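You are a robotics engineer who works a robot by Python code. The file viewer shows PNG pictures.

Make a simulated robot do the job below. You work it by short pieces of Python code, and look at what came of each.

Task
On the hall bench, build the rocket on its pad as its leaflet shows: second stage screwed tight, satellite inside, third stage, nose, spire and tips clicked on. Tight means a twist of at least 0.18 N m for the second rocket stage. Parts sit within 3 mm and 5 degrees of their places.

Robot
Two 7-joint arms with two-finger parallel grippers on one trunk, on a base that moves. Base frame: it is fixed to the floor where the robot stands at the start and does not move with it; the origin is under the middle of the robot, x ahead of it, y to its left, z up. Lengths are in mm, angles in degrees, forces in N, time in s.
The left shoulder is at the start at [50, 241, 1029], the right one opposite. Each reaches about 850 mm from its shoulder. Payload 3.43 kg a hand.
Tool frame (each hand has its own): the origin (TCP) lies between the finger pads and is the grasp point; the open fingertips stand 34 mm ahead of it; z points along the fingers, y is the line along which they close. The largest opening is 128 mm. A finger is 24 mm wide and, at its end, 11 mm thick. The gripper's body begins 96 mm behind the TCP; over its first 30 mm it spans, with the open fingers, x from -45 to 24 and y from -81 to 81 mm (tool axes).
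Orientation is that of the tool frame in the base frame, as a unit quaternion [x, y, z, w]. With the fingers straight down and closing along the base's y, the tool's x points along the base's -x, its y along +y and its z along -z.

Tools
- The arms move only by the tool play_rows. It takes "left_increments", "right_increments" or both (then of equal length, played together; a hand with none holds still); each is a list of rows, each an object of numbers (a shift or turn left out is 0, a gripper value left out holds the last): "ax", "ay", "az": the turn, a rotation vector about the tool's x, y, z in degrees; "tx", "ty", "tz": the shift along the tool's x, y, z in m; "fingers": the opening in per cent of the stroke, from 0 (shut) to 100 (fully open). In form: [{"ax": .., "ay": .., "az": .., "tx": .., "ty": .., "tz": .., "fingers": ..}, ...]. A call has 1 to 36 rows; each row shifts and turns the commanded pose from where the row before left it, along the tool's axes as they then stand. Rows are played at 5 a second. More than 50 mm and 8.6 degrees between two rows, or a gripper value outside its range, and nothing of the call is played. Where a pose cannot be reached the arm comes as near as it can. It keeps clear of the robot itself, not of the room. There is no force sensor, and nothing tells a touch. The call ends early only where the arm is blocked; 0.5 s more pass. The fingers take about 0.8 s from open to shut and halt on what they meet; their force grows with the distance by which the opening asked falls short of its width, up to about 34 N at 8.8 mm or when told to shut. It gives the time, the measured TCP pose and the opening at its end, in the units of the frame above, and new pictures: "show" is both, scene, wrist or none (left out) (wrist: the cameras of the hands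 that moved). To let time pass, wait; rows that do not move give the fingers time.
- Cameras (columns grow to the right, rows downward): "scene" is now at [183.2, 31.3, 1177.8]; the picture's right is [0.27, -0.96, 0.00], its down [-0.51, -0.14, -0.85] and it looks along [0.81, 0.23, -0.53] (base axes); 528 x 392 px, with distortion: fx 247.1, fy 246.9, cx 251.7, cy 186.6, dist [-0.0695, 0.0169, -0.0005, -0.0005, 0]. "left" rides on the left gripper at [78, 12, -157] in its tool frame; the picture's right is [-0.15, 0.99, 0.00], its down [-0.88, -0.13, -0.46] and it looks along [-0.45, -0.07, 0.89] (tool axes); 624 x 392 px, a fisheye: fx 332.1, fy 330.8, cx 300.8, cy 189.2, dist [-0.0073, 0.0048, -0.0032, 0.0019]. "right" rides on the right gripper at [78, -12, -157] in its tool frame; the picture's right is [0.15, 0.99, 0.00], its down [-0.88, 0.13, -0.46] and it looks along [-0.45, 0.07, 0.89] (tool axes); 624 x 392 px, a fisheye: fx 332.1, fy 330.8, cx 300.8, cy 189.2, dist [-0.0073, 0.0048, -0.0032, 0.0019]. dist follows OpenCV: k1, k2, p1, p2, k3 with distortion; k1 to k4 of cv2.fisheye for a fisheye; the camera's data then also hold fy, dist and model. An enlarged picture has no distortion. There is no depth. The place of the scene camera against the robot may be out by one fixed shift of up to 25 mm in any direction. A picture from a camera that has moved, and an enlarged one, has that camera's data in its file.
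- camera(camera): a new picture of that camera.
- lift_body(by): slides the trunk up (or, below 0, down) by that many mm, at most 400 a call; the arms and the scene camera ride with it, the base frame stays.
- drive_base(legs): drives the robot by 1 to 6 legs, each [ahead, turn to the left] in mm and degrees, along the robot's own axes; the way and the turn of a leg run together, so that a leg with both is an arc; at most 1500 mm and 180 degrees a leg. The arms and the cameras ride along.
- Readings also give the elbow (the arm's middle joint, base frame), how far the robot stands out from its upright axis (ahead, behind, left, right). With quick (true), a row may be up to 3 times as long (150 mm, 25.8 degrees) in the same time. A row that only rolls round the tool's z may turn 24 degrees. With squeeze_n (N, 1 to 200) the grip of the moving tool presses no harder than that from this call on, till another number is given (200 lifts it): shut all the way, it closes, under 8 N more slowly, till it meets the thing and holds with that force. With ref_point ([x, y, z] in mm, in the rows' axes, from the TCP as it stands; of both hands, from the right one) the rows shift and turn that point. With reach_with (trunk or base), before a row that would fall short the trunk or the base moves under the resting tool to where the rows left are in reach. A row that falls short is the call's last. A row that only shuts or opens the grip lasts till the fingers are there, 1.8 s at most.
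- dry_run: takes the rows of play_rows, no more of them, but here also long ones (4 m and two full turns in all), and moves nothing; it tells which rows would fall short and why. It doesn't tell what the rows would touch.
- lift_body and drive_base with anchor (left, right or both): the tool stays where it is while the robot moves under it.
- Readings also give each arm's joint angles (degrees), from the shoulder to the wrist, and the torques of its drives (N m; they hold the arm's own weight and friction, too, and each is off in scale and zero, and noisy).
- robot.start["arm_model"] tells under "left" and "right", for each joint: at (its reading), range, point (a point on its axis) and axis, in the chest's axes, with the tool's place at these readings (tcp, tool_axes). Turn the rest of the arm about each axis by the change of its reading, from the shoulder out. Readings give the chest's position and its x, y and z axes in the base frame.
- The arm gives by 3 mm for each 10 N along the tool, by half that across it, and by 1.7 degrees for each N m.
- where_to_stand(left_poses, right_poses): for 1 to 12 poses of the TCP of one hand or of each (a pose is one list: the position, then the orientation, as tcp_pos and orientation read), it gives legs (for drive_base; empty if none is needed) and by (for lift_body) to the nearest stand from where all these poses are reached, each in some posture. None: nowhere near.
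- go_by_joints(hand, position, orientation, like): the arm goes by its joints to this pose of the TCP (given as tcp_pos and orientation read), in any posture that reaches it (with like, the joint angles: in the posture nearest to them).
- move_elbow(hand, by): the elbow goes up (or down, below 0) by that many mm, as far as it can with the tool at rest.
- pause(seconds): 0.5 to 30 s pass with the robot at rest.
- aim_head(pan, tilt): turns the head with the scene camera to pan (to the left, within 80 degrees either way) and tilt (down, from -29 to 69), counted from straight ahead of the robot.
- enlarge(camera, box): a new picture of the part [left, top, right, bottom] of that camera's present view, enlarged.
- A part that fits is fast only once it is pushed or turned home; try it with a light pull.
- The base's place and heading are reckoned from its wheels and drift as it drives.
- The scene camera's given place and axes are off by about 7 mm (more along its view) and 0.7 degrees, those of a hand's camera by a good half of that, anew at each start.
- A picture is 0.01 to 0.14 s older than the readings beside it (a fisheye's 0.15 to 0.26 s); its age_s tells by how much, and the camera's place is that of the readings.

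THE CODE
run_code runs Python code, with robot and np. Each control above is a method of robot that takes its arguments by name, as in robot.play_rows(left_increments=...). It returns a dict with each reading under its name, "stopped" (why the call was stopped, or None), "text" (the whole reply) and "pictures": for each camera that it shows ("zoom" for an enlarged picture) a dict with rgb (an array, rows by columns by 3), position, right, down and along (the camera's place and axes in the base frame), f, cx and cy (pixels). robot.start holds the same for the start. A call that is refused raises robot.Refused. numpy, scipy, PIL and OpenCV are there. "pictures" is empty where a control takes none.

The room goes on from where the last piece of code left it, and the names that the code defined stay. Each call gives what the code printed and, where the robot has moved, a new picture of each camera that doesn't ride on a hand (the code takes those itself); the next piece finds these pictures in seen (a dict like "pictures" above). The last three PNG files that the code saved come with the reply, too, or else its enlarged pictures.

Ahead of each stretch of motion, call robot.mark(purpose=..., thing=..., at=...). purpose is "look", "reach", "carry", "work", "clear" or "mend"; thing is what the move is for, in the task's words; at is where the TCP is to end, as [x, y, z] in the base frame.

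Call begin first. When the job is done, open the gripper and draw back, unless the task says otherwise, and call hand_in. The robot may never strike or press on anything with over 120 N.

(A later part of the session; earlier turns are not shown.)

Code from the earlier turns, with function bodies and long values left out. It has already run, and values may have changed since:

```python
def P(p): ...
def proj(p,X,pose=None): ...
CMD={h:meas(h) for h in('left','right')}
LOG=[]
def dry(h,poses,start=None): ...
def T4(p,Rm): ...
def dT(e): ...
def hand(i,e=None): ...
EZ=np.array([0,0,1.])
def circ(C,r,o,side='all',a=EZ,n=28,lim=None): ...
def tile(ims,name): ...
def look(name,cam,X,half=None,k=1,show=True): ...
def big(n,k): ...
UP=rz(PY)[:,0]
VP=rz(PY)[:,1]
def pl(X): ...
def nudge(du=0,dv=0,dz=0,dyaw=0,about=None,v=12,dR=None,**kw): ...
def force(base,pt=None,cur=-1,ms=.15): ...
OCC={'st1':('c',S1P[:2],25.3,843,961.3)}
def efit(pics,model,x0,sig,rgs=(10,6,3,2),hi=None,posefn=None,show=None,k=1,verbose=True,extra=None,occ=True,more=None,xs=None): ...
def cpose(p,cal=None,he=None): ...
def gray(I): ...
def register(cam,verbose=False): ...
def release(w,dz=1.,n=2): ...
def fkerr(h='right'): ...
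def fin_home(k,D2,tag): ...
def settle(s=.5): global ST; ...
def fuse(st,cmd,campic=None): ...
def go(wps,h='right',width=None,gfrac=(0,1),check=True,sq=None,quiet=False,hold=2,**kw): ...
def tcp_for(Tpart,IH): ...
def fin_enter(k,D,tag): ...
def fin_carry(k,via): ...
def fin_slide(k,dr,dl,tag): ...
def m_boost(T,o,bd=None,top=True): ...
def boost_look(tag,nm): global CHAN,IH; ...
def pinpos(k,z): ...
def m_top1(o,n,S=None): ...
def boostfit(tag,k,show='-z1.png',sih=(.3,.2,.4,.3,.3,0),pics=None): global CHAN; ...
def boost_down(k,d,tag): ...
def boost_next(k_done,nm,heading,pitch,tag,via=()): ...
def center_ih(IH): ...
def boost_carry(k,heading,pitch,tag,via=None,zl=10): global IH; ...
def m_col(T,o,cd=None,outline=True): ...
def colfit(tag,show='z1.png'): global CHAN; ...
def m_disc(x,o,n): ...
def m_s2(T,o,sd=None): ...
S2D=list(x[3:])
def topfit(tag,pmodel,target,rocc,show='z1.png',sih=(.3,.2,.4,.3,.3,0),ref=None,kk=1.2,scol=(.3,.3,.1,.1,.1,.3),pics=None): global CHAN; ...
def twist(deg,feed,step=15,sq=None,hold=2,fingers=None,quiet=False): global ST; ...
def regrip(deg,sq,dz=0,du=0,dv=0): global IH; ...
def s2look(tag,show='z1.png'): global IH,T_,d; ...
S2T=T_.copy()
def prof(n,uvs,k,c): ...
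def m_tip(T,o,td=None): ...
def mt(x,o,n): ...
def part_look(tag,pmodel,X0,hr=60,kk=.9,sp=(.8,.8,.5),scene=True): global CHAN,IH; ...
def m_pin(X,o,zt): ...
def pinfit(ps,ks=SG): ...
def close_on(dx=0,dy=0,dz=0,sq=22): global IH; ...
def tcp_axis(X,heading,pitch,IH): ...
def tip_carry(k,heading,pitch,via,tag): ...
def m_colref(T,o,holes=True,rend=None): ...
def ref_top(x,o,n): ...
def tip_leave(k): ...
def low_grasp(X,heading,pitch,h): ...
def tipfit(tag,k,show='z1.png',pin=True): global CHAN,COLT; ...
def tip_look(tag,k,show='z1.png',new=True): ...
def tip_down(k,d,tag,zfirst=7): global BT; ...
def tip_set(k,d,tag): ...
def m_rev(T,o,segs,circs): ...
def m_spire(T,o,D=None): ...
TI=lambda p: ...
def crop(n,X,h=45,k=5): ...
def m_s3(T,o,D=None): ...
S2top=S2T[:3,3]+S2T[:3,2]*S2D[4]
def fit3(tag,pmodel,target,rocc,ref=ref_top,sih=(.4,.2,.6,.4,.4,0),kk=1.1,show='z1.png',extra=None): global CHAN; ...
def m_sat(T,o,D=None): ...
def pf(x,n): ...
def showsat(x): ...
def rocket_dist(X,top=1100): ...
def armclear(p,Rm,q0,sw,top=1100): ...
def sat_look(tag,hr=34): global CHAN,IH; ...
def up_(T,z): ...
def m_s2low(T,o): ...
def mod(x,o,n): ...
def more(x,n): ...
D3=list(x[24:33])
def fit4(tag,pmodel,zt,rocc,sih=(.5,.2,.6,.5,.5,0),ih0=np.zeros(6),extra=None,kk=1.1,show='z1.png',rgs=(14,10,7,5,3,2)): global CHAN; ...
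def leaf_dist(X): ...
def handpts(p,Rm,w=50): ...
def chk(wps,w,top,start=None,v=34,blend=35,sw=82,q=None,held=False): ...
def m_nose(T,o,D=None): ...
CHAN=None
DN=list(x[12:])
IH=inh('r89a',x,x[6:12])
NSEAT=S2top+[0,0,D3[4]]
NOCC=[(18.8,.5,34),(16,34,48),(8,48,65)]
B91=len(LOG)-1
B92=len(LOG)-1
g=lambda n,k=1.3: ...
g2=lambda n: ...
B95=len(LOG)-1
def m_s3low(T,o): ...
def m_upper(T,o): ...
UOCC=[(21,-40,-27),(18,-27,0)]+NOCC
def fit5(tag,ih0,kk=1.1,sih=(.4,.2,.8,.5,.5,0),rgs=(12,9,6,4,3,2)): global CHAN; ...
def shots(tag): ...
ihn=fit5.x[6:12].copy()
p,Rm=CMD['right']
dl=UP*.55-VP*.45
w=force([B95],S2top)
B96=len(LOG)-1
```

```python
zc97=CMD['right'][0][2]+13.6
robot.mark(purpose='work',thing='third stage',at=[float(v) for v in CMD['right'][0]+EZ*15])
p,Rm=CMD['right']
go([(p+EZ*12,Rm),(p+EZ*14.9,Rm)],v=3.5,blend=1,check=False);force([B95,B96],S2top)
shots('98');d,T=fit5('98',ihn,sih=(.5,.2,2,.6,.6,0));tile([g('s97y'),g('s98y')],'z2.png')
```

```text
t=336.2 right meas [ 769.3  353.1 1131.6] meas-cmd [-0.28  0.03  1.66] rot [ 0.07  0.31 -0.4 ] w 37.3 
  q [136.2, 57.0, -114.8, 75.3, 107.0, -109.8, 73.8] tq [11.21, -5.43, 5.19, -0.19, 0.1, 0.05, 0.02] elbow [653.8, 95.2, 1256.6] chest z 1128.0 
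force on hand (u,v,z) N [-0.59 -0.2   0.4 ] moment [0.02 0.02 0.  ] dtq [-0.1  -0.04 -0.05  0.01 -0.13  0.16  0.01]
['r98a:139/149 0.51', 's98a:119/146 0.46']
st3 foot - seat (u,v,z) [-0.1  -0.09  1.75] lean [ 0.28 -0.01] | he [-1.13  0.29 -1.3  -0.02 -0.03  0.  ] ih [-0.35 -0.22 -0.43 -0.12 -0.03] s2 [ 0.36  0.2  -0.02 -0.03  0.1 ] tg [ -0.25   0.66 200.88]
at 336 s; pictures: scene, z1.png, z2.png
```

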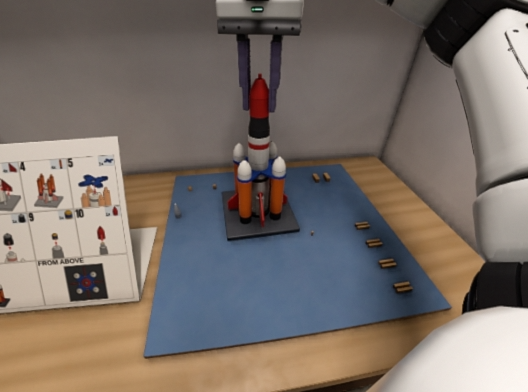

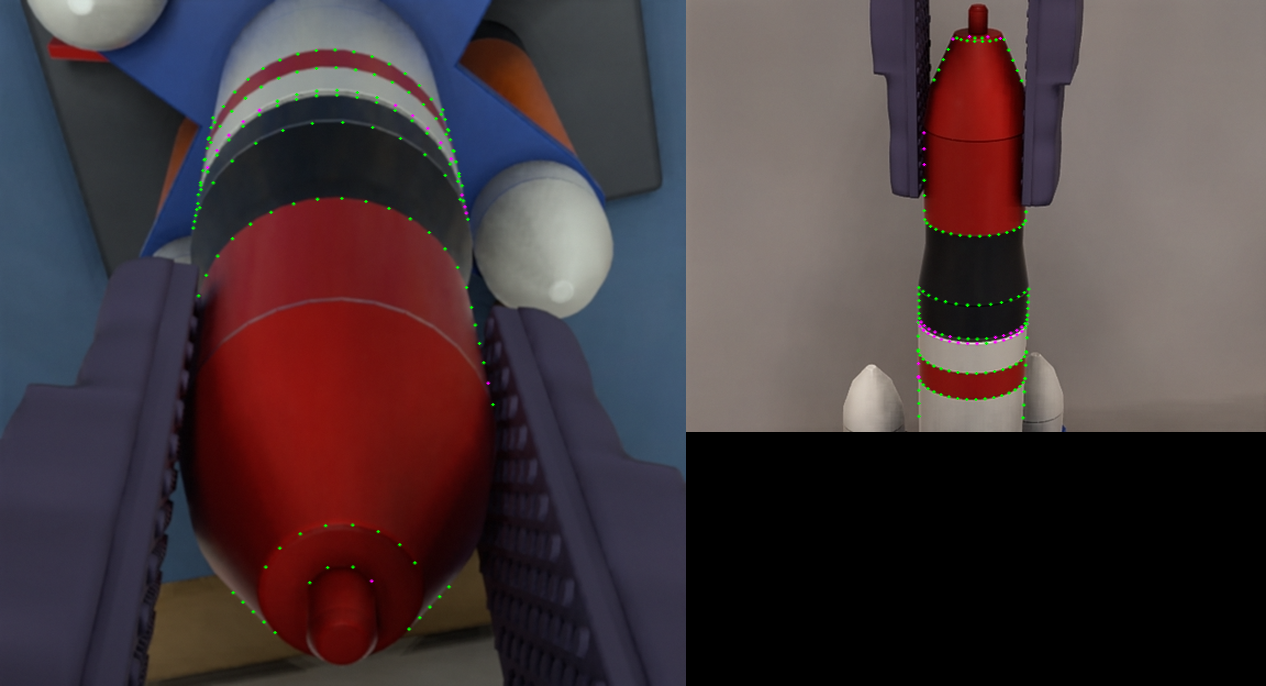

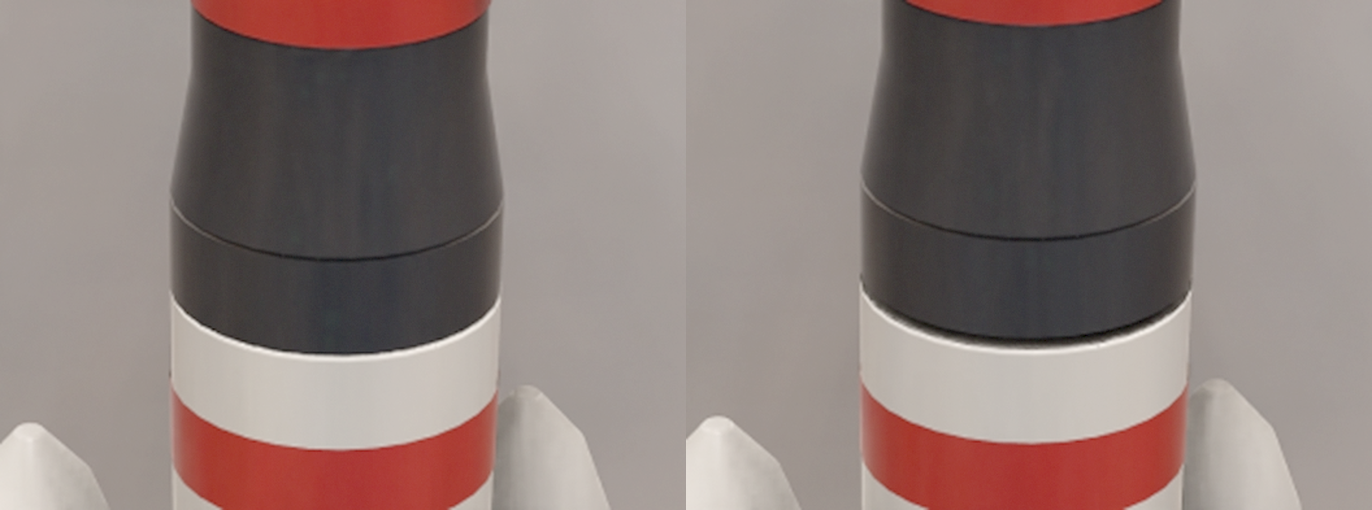

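```python
ZS=CMD['right'][0][2]-1.8   # commanded height at which the third stage just touches its seat
p,Rm=CMD['right']
robot.mark(purpose='mend',thing='third stage',at=[float(p[0]),float(p[1]),float(ZS+14.5)])
print(dry('right',[(np.r_[p[:2],ZS+46],Rm)])['text'])
go([(np.r_[p[:2],ZS+46],Rm)],v=12,hold=0,quiet=True)
go([(np.r_[p[:2],ZS+14.5],Rm)],v=12,check=False)
B99=len(LOG)-1;force([B95,B96],S2top)
shots('99');d,T=fit5('99',ihn)
```

```text
every row is in reach
t=339.0 right meas [ 769.1  351.8 1143.2] meas-cmd [-0.48 -1.27  0.56] rot [ 0.06 -0.15 -0.52] w 37.3 
  q [137.2, 56.2, -114.7, 74.2, 107.0, -110.8, 73.3] tq [11.11, -5.35, 5.19, -0.2, 0.23, -0.12, 0.0] elbow [653.1, 93.1, 1260.4] chest z 1128.1 
force on hand (u,v,z) N [-0.04  0.04  0.35] moment [-0.   -0.01 -0.01] dtq [-0.21  0.04 -0.05  0.   -0.   -0.01 -0.01]
['r99a:149/151 0.47', 's99a:140/145 0.39']
st3 foot - seat (u,v,z) [ 0.85 -0.86 13.35] lean [-0.1   0.03] | he [-1.08  0.33 -1.33 -0.    0.04 -0.  ] ih [-0.3  -0.2  -0.52 -0.11 -0.  ] s2 [ 0.44  0.23 -0.05 -0.05 -0.3 ] tg [ -0.68   0.73 200.85]
at 339 s; pictures: scene, z1.png
```

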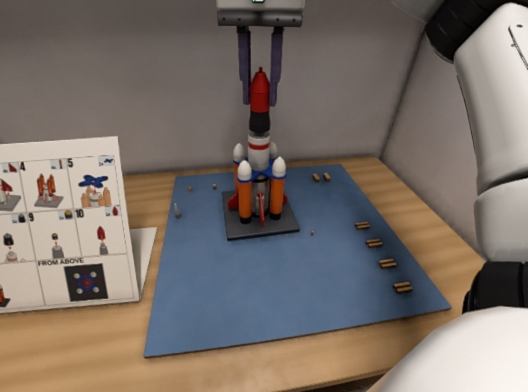

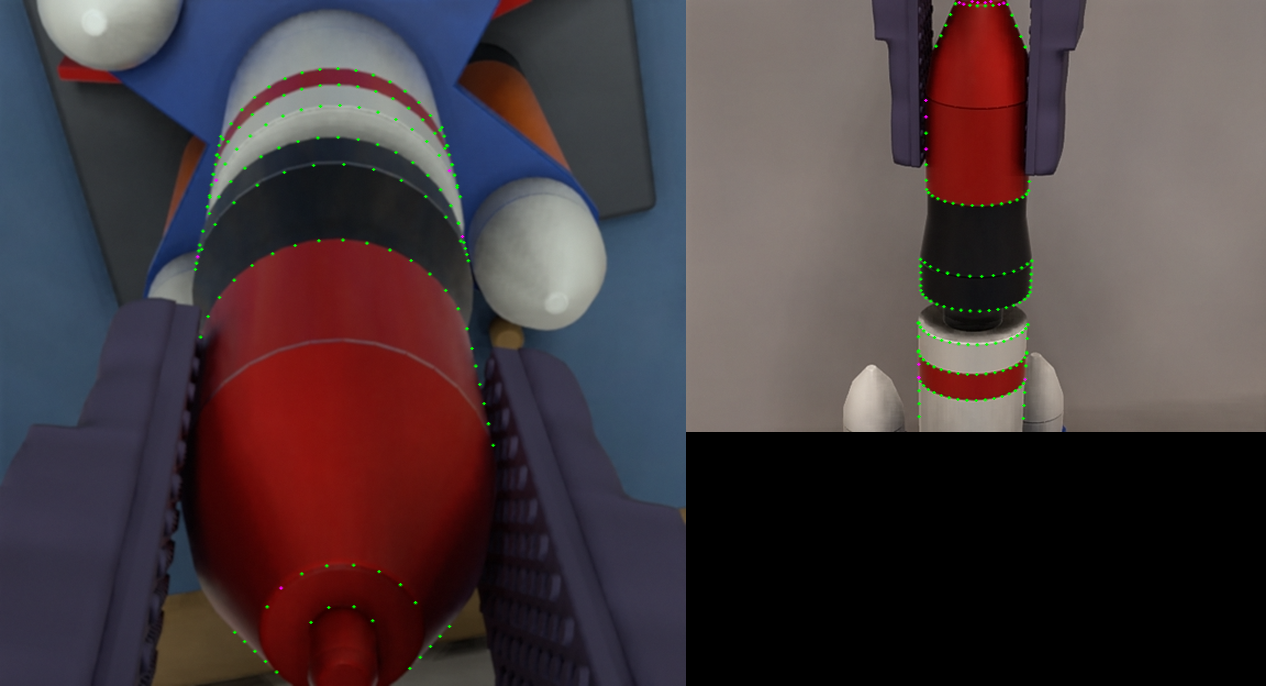

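```python
from scipy.ndimage import map_coordinates,gaussian_filter1d
def gapz(n):
    o=cpose(n)[0];a0=np.arctan2(o[1]-S2top[1],o[0]-S2top[0]);zs=np.arange(-18,36,.05);I=gray(P(n)['rgb']).astype(float);pr=0
    for an in a0+np.radians(np.linspace(-20,20,21)):
        X=np.c_[np.full(len(zs),S2top[0]+22*np.cos(an)),np.full(len(zs),S2top[1]+22*np.sin(an)),S2top[2]+zs];uv=proj(n,X);pr=pr+map_coordinates(I,[uv[:,1],uv[:,0]],order=1,mode='nearest')/21
    dv=gaussian_filter1d(pr,3,order=1);zr=zs[np.argmax(np.where(zs<-8,dv,-1e9))]   # top edge of the red band
    d2=gaussian_filter1d(pr,4,order=2);zse=zs[np.argmax(np.where((zs>11)&(zs<33),d2,-1e9))]
    return round(zse-zr,2),round(zr,2)
for n in ['s82z','s83z','s94y','s95y','s96y','s97x','s97y','s98y','s99y']: print(n,gapz(n))
G0=gapz('s97x')[0]
NG=[0]
def probe(base):
    NG[0]+=1;n='g%d'%NG[0];look(n,'scene',S2top+[0,0,3],22,show=False);register('scene');gp,zr=gapz(n)
    tq=np.array(LOG[-1][4])-np.mean([LOG[b][4] for b in base],0)
    import io,contextlib
    with contextlib.redirect_stdout(io.StringIO()): w=force(base,S2top)
    print(n,'cmd over seat %.2f  gap %.2f  st2 z %.2f  Fz %.1f  meas-cmd z %.1f'%(CMD['right'][0][2]-ZS,gp-G0,zr,w[2],LOG[-1][2][0][2]-CMD['right'][0][2]));return gp-G0,w[2]
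BS=[B95,B96,B99];probe(BS)
p,Rm=CMD['right'];dl=-UP*.65+VP*.65
robot.mark(purpose='mend',thing='third stage',at=[float(v) for v in np.r_[(p+dl)[:2],ZS]])
go([(p+dl-EZ*.4,Rm),(np.r_[(p+dl)[:2],ZS+6],Rm)],v=3,blend=.6,check=False,quiet=True);gp,F=probe(BS)
for dz in (-3,-2,-1.5):
    if F>6: break
    nudge(dz=dz,v=3,quiet=True);gp,F=probe(BS)
tile([g('g%d'%NG[0])],'z1.png')
```

```text
s82z (np.float64(26.55), np.float64(-12.55))
s83z (np.float64(26.6), np.float64(-12.2))
s94y (np.float64(29.3), np.float64(-12.9))
s95y (np.float64(41.1), np.float64(-12.9))
s96y (np.float64(28.1), np.float64(-12.5))
s97x (np.float64(26.6), np.float64(-13.4))
s97y (np.float64(26.55), np.float64(-12.8))
s98y (np.float64(28.25), np.float64(-12.7))
s99y (np.float64(39.95), np.float64(-12.85))
g1 cmd over seat 14.50  gap 13.35  st2 z -12.85  Fz 0.2  meas-cmd z 0.6
g2 cmd over seat 6.00  gap 4.25  st2 z -12.80  Fz -0.6  meas-cmd z -0.5
g3 cmd over seat 3.00  gap 1.80  st2 z -12.85  Fz -0.1  meas-cmd z 0.8
g4 cmd over seat 1.00  gap 1.20  st2 z -12.70  Fz 2.9  meas-cmd z 0.6
g5 cmd over seat -0.50  gap -0.05  st2 z -12.75  Fz 4.1  meas-cmd z 2.1
at 343 s; pictures: scene, z1.png
```

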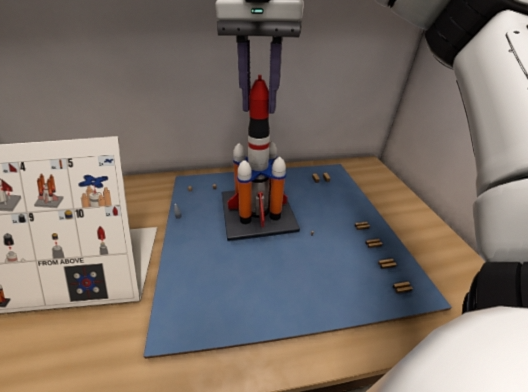

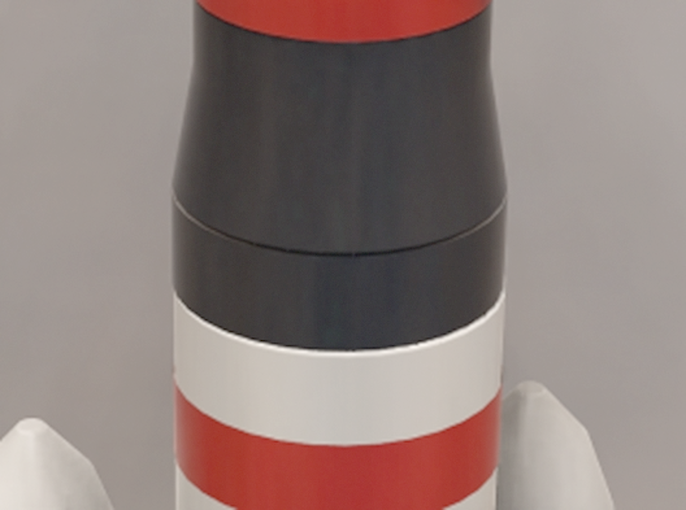

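```python
p,Rm=CMD['right']
robot.mark(purpose='work',thing='third stage',at=[float(p[0]),float(p[1]),float(ZS-3.8)])
nudge(dz=-3.3,v=2,quiet=True);probe(BS)
robot.mark(purpose='work',thing='third stage',at=[float(p[0]),float(p[1]),float(ZS+2.1)])
nudge(dz=5.9,v=1.5,quiet=True);probe(BS)
tile([g('g%d'%(NG[0]-1)),g('g%d'%NG[0])],'z1.png')
for n in ['s84a','s86a','s88a','s90a','s92a','s93a']: print(n,gapz(n))
```

```text
g6 cmd over seat -3.80  gap -0.15  st2 z -12.85  Fz 10.6  meas-cmd z 5.4
g7 cmd over seat 2.10  gap 1.25  st2 z -12.80  Fz 0.8  meas-cmd z 0.4
s84a (np.float64(26.65), np.float64(-12.8))
s86a (np.float64(26.7), np.float64(-12.85))
s88a (np.float64(26.7), np.float64(-12.85))
s90a (np.float64(31.35), np.float64(-17.5))
s92a (np.float64(24.4), np.float64(-10.5))
s93a (np.float64(22.2), np.float64(-8.3))
at 346 s; pictures: scene, z1.png
```

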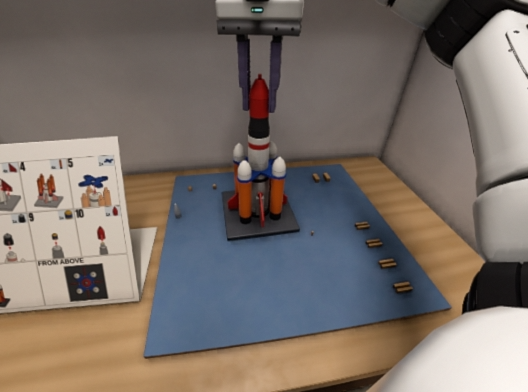

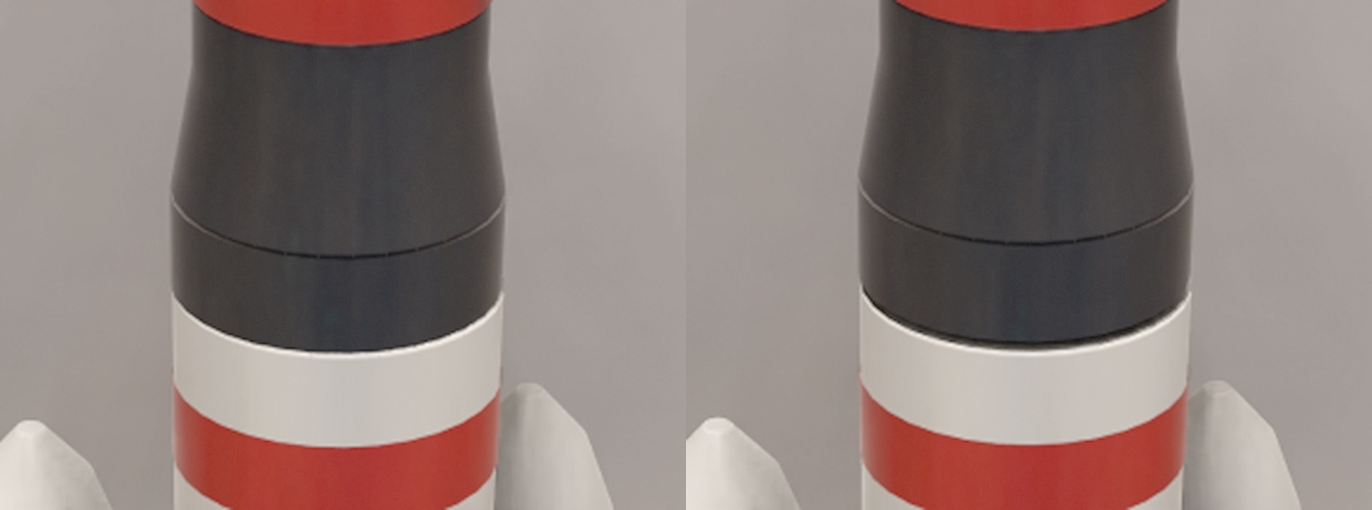

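```python
p,Rm=CMD['right']
robot.mark(purpose='mend',thing='third stage',at=[float(p[0]),float(p[1]),float(ZS-1.2)])
nudge(dz=-3.3,v=1.5,quiet=True);probe(BS)
release(60,dz=0,n=3);probe(BS)
tile([g('g%d'%(NG[0]-1)),g('g%d'%NG[0])],'z1.png')
look('r101a','right',NSEAT+[0,0,10],70,show=False);look('s101a','scene',NSEAT+[0,0,0],56,show=False);tile([big('r101a',1.1),big('s101a',1.3)],'z2.png')
```

```text
g8 cmd over seat -1.20  gap 0.00  st2 z -12.75  Fz 4.5  meas-cmd z 2.5
g9 cmd over seat -1.20  gap 0.00  st2 z -12.85  Fz 0.1  meas-cmd z -0.2
at 349 s; pictures: scene, z1.png, z2.png
```

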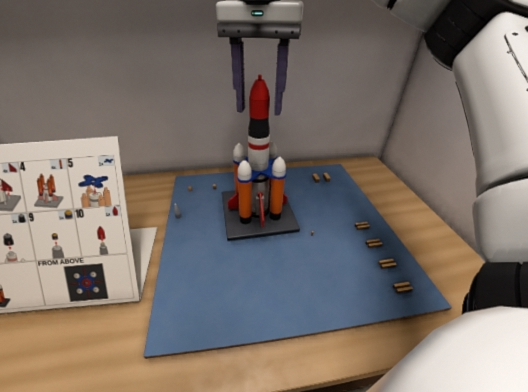

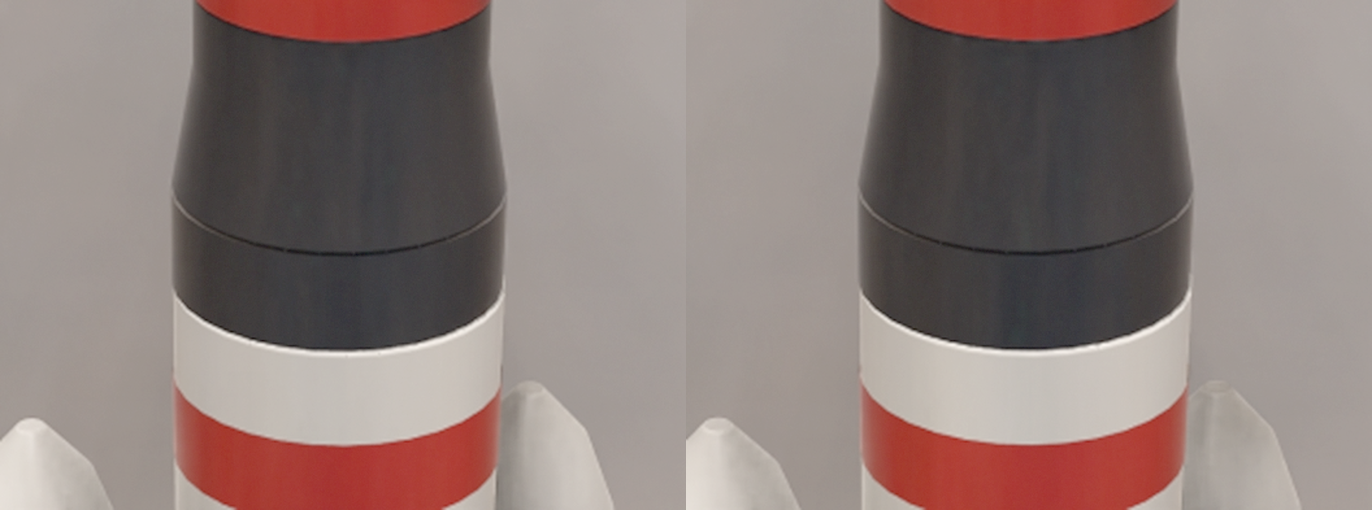

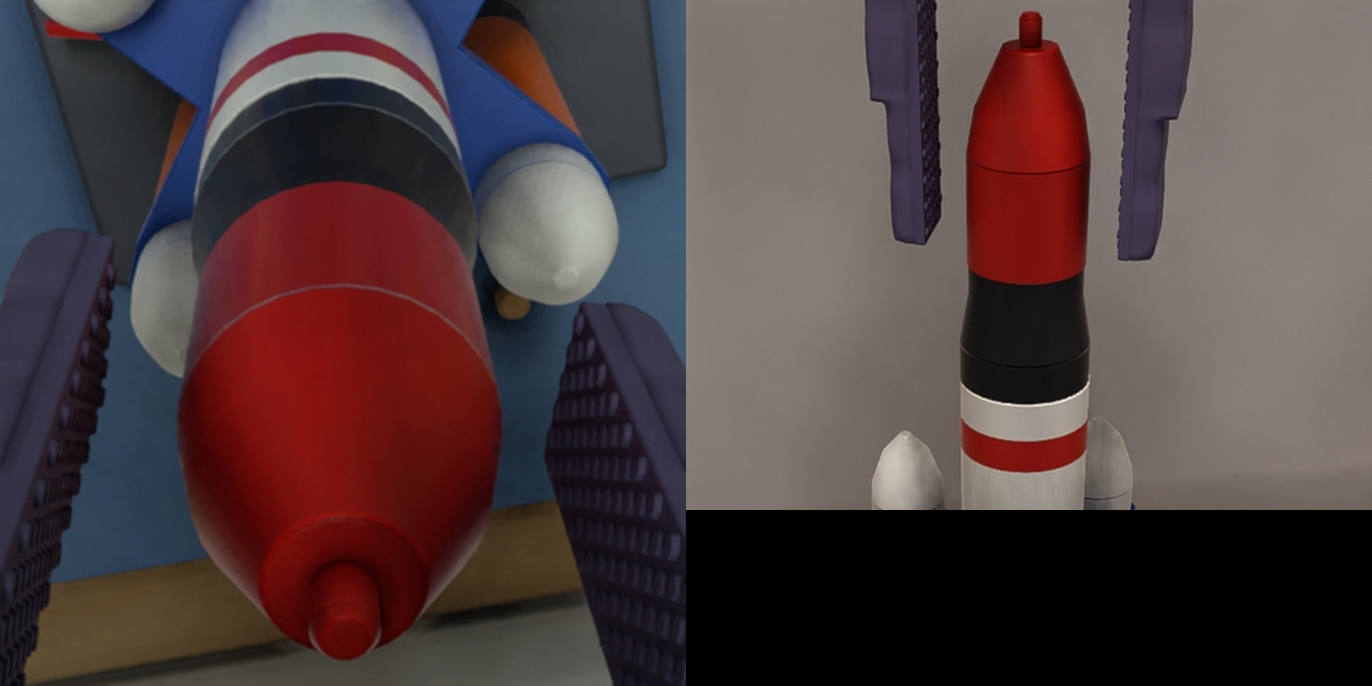

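```python
p,Rm=CMD['right']
robot.mark(purpose='mend',thing='third stage',at=[float(v) for v in p-EZ*42.5])
nudge(dz=-42.5,v=14)
look('r102a','right',S2top+[0,0,15],70,show=False);look('s102a','scene',S2top+[0,0,25],56,show=False);register('scene')
B102=len(LOG)-1
CHAN=None
def mod(x,o,n):
    Ts=S2T@dT(x[6:12]);return m_s2low(Ts,o)+m_upper(up_(Ts,S2D[4]+40.2),o)
OCC['s3a']=('c',S2top[:2],21,1044,1058);OCC['s3b']=('c',S2top[:2],17.8,1058,1084);OCC['no1']=('c',S2top[:2],18.6,1085,1118);OCC['no2']=('c',S2top[:2],15.5,1118,1132);OCC['no3']=('c',S2top[:2],8,1132,1149)
x=efit(['r102a','s102a'],mod,np.r_[-1,.2,-1,0,0,0,.3,.2,0,0,0,0],[1,1,1,.2,.2,.2,.5,.5,.3,.2,.2,0],rgs=(16,11,7,5,3,2),hi=0,show='z1.png',k=1.1,verbose=1)
Th=hand(P('r102a')['hp'],x[:6]);IH=np.linalg.inv(Th)@up_(S2T@dT(x[6:12]),S2D[4]);print(x,IH[:3,3],IH[:3,2])
```

```text
t=350.4 right meas [ 767.9  352.9 1084.2] meas-cmd [-0.86 -0.57 -0.24] rot [ 0.17 -0.15 -0.52] w 60.5 
  q [134.5, 60.9, -117.4, 82.3, 105.7, -104.2, 76.2] tq [10.97, -5.05, 5.86, -0.15, 0.27, -0.11, 0.0] elbow [658.5, 78.5, 1237.9] chest z 1127.0 
['r102a:116/119 0.52', 's102a:125/128 0.53']
[-0.81 -0.11 -0.1   0.03 -0.04 -0.    0.24  0.22  0.12 -0.11  0.16  0.  ] [ 1.63  0.22 40.21] [-0.05  0.01 -1.  ]
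at 350 s; pictures: scene, z1.png
```

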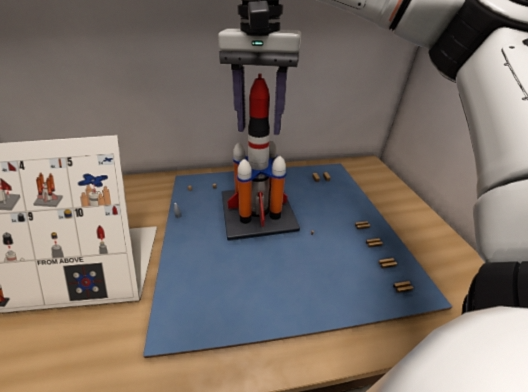

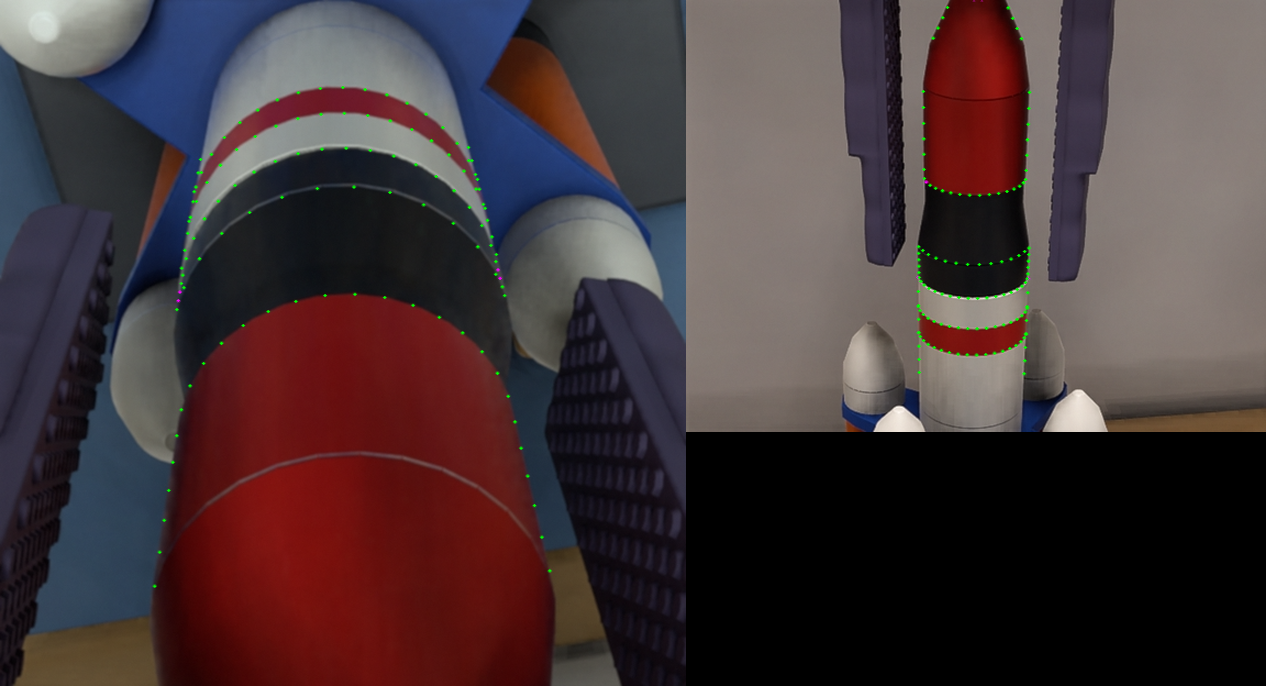

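```python
robot.mark(purpose='mend',thing='third stage',at=[float(v) for v in CMD['right'][0]-EZ*2.5])
close_on(.4,.2,-2.5,sq=200)
ZS=CMD['right'][0][2];B103=len(LOG)-1;BS=[B102,B103];probe(BS)
robot.mark(purpose='work',thing='third stage',at=[float(v) for v in CMD['right'][0]+EZ*1.6])
for dz in (.9,.7):
    nudge(dz=dz,v=1,quiet=True);gp,F=probe(BS)
    if gp>.5: break
tile([g('g%d'%(NG[0]-1)),g('g%d'%NG[0])],'z1.png')
```

```text
t=351.7 right meas [ 769.3  353.3 1082.8] meas-cmd [ 0.94 -0.39  0.88] rot [ 0.18 -0.03 -0.52] w 42.8 
  q [134.3, 61.1, -117.4, 82.5, 105.6, -104.0, 76.2] tq [10.84, -4.87, 5.73, -0.08, 0.24, -0.07, 0.01] elbow [660.3, 80.6, 1235.9] chest z 1127.0 
g10 cmd over seat 0.00  gap 0.05  st2 z -12.80  Fz 0.3  meas-cmd z 0.9
g11 cmd over seat 0.90  gap 0.10  st2 z -12.85  Fz -0.1  meas-cmd z 0.2
g12 cmd over seat 1.60  gap 1.20  st2 z -12.80  Fz 0.6  meas-cmd z 1.1
at 354 s; pictures: scene, z1.png
```

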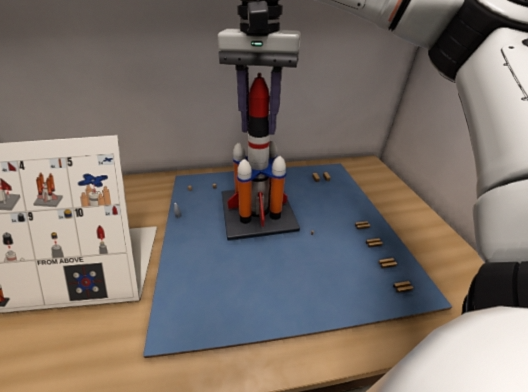

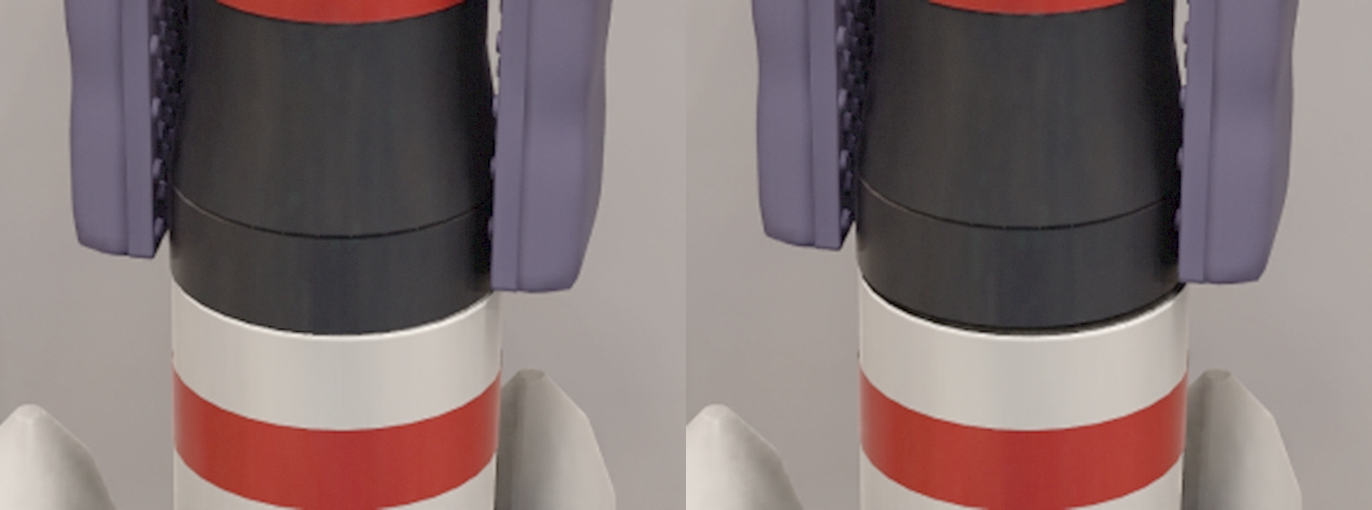

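```python
for k_ in ('s3a','s3b','no1','no2','no3'): OCC.pop(k_,None)
IH=IH@T4([0,0,40.2],np.eye(3));ihn=np.zeros(6)   # keep IH at the nose's foot, as fit5 expects
p,Rm=CMD['right']
robot.mark(purpose='mend',thing='third stage',at=[float(p[0]),float(p[1]),float(ZS+15)])
go([(np.r_[p[:2],ZS+30],Rm)],v=10,hold=0,quiet=True)
go([(np.r_[p[:2],ZS+15.5],Rm)],v=8,check=False)
B104=len(LOG)-1;BS=[B102,B104];probe(BS)
def shots(tag): look('r%sa'%tag,'right',S2top+[0,0,25],75,show=False);look('s%sa'%tag,'scene',NSEAT+[0,0,0],56,show=False);register('scene')
shots('104');d,T=fit5('104',ihn,sih=(.6,.3,.8,.5,.5,0),rgs=(18,12,8,5,3,2))
```

```text
t=356.3 right meas [ 767.7  354.3 1097.7] meas-cmd [-0.66  0.61  0.28] rot [ 0.06 -0.15 -0.52] w 42.8 
  q [134.5, 60.0, -115.7, 80.7, 105.7, -106.1, 75.9] tq [11.03, -4.86, 5.92, -0.11, 0.2, -0.09, -0.01] elbow [662.9, 82.9, 1240.2] chest z 1127.0 
g13 cmd over seat 15.50  gap 14.55  st2 z -12.85  Fz -0.0  meas-cmd z 0.3
['r104a:130/136 0.47', 's104a:121/133 0.43']
st3 foot - seat (u,v,z) [-0.82  0.5  15.38] lean [-0.18  0.39] | he [-1.38 -0.12 -0.55 -0.05 -0.09 -0.  ] ih [-0.62  0.02 -0.26 -0.41 -0.14] s2 [ 0.22  0.24 -0.17  0.02  0.1 ] tg [ -0.38   0.63 200.73]
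at 356 s; pictures: scene, z1.png
```

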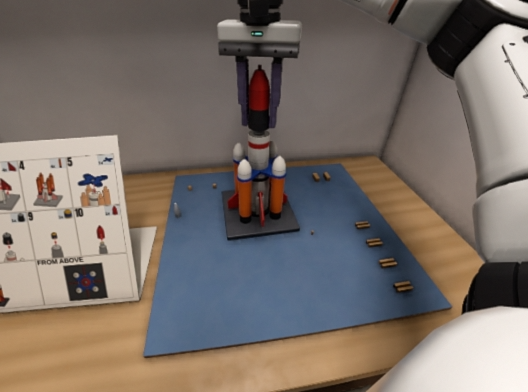

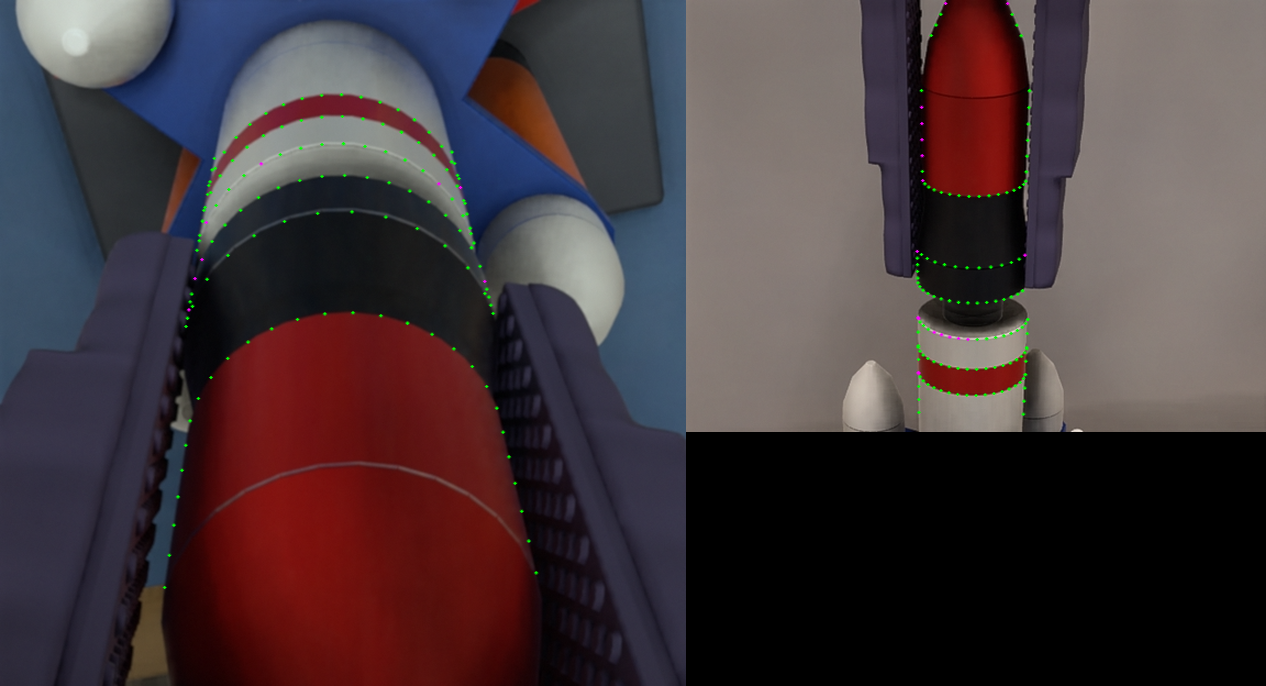

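```python
ihn=fit5.x[6:12].copy()
p,Rm=CMD['right'];dl=UP*.65-VP*.4
robot.mark(purpose='mend',thing='third stage',at=[float(v) for v in np.r_[(p+dl)[:2],ZS+4.5]])
go([(p+dl-EZ*1.5,Rm),(np.r_[(p+dl)[:2],ZS+4.5],Rm)],v=3.5,blend=.8,check=False,quiet=True);gp,F=probe(BS)
if F<4:
    robot.mark(purpose='work',thing='third stage',at=[float(v) for v in np.r_[(p+dl)[:2],ZS-17]])
    nudge(dz=-21.5,v=4.5,hold=4);probe(BS);force(BS,S2top)
shots('105');d,T=fit5('105',ihn,sih=(.6,.3,2,.8,.8,0),rgs=(18,12,8,5,3,2));tile([g('g%d'%NG[0])],'z2.png')
```

```text
g14 cmd over seat 4.50  gap 4.80  st2 z -12.80  Fz 0.2  meas-cmd z 1.6
t=359.9 right meas [ 769.2  353.1 1080.4] meas-cmd [ 0.09 -0.42 15.48] rot [ 0.39 -0.73 -0.28] w 42.8 
  q [134.0, 61.4, -117.5, 83.2, 105.0, -103.2, 76.4] tq [0.25, -2.92, -1.27, 2.81, 1.35, 0.83, 0.07] elbow [662.9, 80.0, 1233.5] chest z 1127.6 
g15 cmd over seat -17.00  gap 0.05  st2 z -12.75  Fz 27.1  meas-cmd z 15.5
force on hand (u,v,z) N [ 0.52 -5.07 27.13] moment [0.06 0.03 0.05] dtq [-10.75   2.04  -7.16   2.94   1.11   0.93   0.08]
['r105a:127/131 0.51', 's105a:123/140 0.48']
st3 foot - seat (u,v,z) [-0.44  0.1   0.66] lean [-0.32  0.21] | he [-1.48  0.22  2.89 -0.09 -0.06 -0.  ] ih [-0.19 -0.05  2.99 -0.36  0.3 ] s2 [ 0.6   0.4  -0.24 -0.03  0.3 ] tg [  0.26   0.84 200.66]
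at 360 s; pictures: scene, z1.png, z2.png
```

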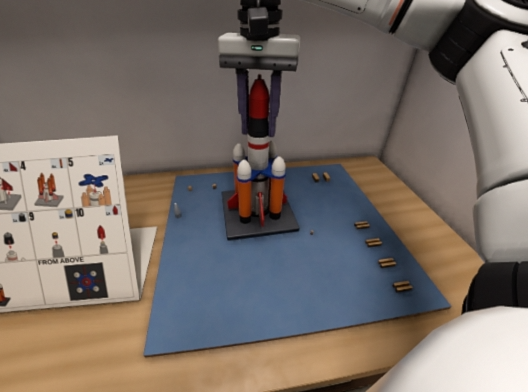

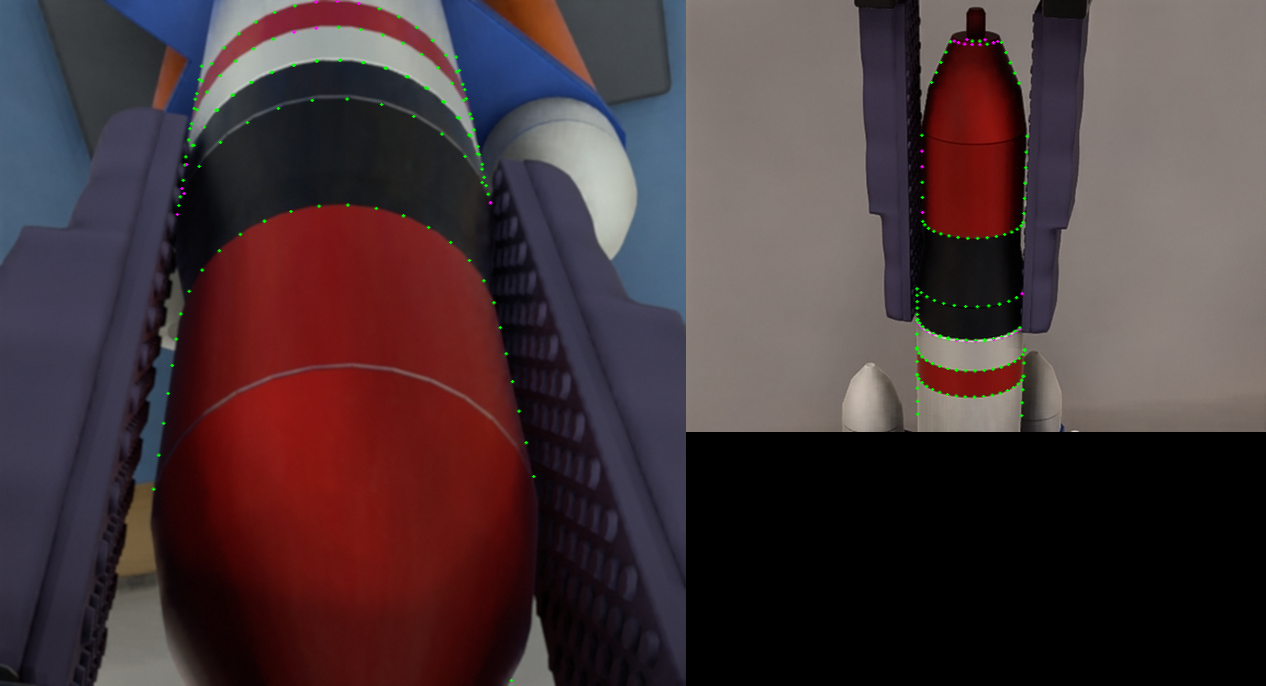

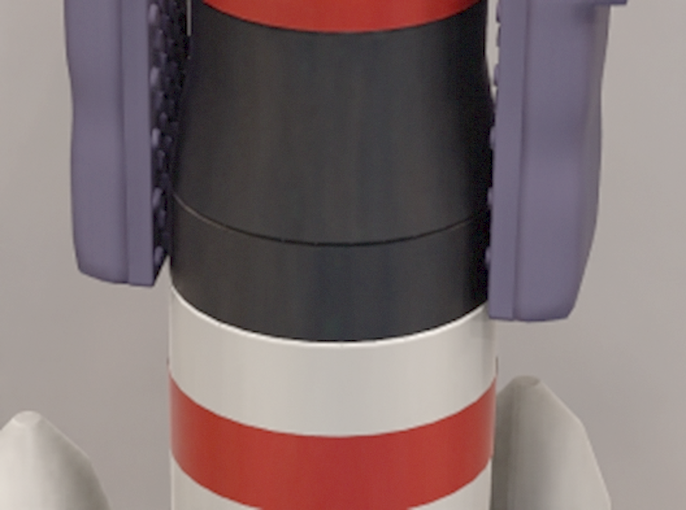

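```python
p,Rm=CMD['right']
robot.mark(purpose='work',thing='third stage',at=[float(p[0]),float(p[1]),float(ZS)])
go([(np.r_[p[:2],ZS-6],Rm)],v=4,check=False,quiet=True,hold=0)
go([(np.r_[p[:2],ZS-2.6],Rm)],v=1.2,check=False,quiet=True);gp,F=probe(BS)
for dz in (.9,.8,.8):
    if gp>.5 or F<-2.8: break
    nudge(dz=dz,v=1,quiet=True);gp,F=probe(BS)
tile([g('g%d'%(NG[0]-1)),g('g%d'%NG[0])],'z1.png')
```

```text
g16 cmd over seat -2.60  gap 0.10  st2 z -12.15  Fz 0.4  meas-cmd z 1.4
g17 cmd over seat -1.70  gap 0.10  st2 z -11.85  Fz -2.2  meas-cmd z -0.3
g18 cmd over seat -0.90  gap 0.10  st2 z -11.70  Fz -3.8  meas-cmd z -1.0
at 365 s; pictures: scene, z1.png
```

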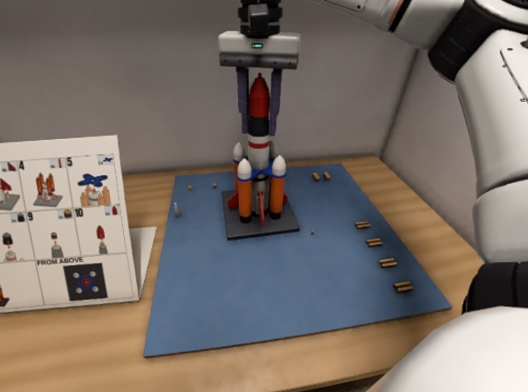

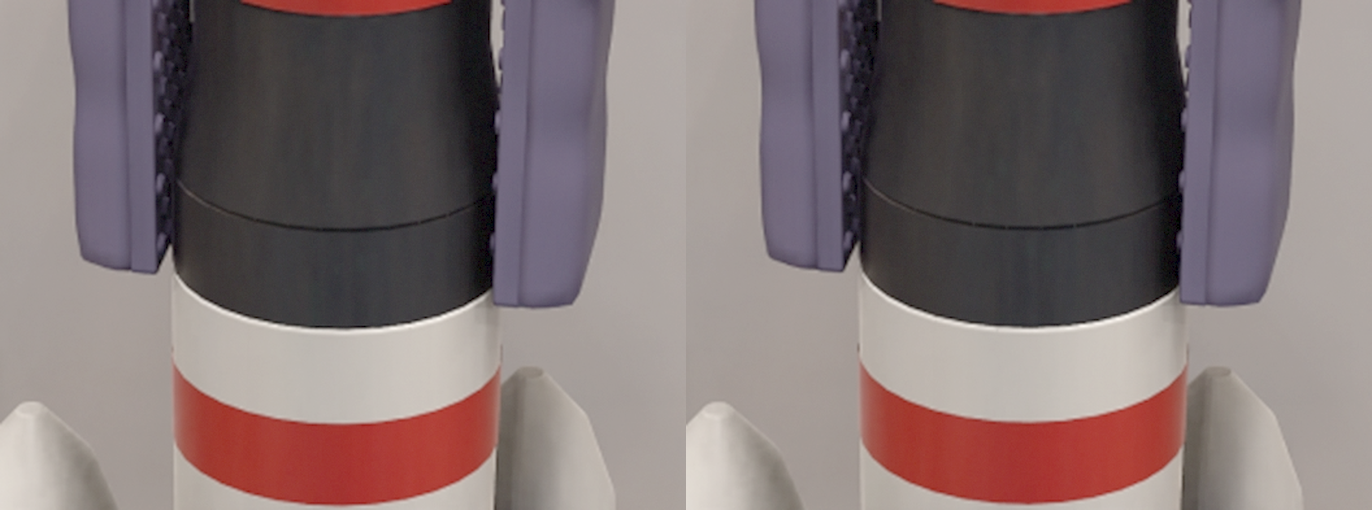

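```python
shots('106');d,T=fit5('106',np.r_[ihn[:2],3,ihn[3:]],sih=(.6,.3,2,.8,.8,0),rgs=(18,12,8,5,3,2))
print('st3 foot in tool frame',(IH@dT(fit5.x[6:12])@T4([0,0,-40.2],np.eye(3)))[:3,3])
look('s106z','scene',S2top+[0,0,3],14,show=False);look('r106z','right',S2top+[0,0,3],48,show=False)
tile([g('s106z',1.4),g('r106z',1.2)],'z2.png')
```

```text
['r106a:125/126 0.48', 's106a:112/140 0.40']
st3 foot - seat (u,v,z) [-0.54  0.1   0.8 ] lean [0.1  0.16] | he [-1.44  0.24 -0.32 -0.06 -0.12 -0.  ] ih [-0.27 -0.01  2.72 -0.33  0.06] s2 [ 0.85  0.19  0.31 -0.02  0.55] tg [  0.83   0.6  201.21]
st3 foot in tool frame [ 1.28 -0.25 34.99]
at 365 s; pictures: z1.png, z2.png
```

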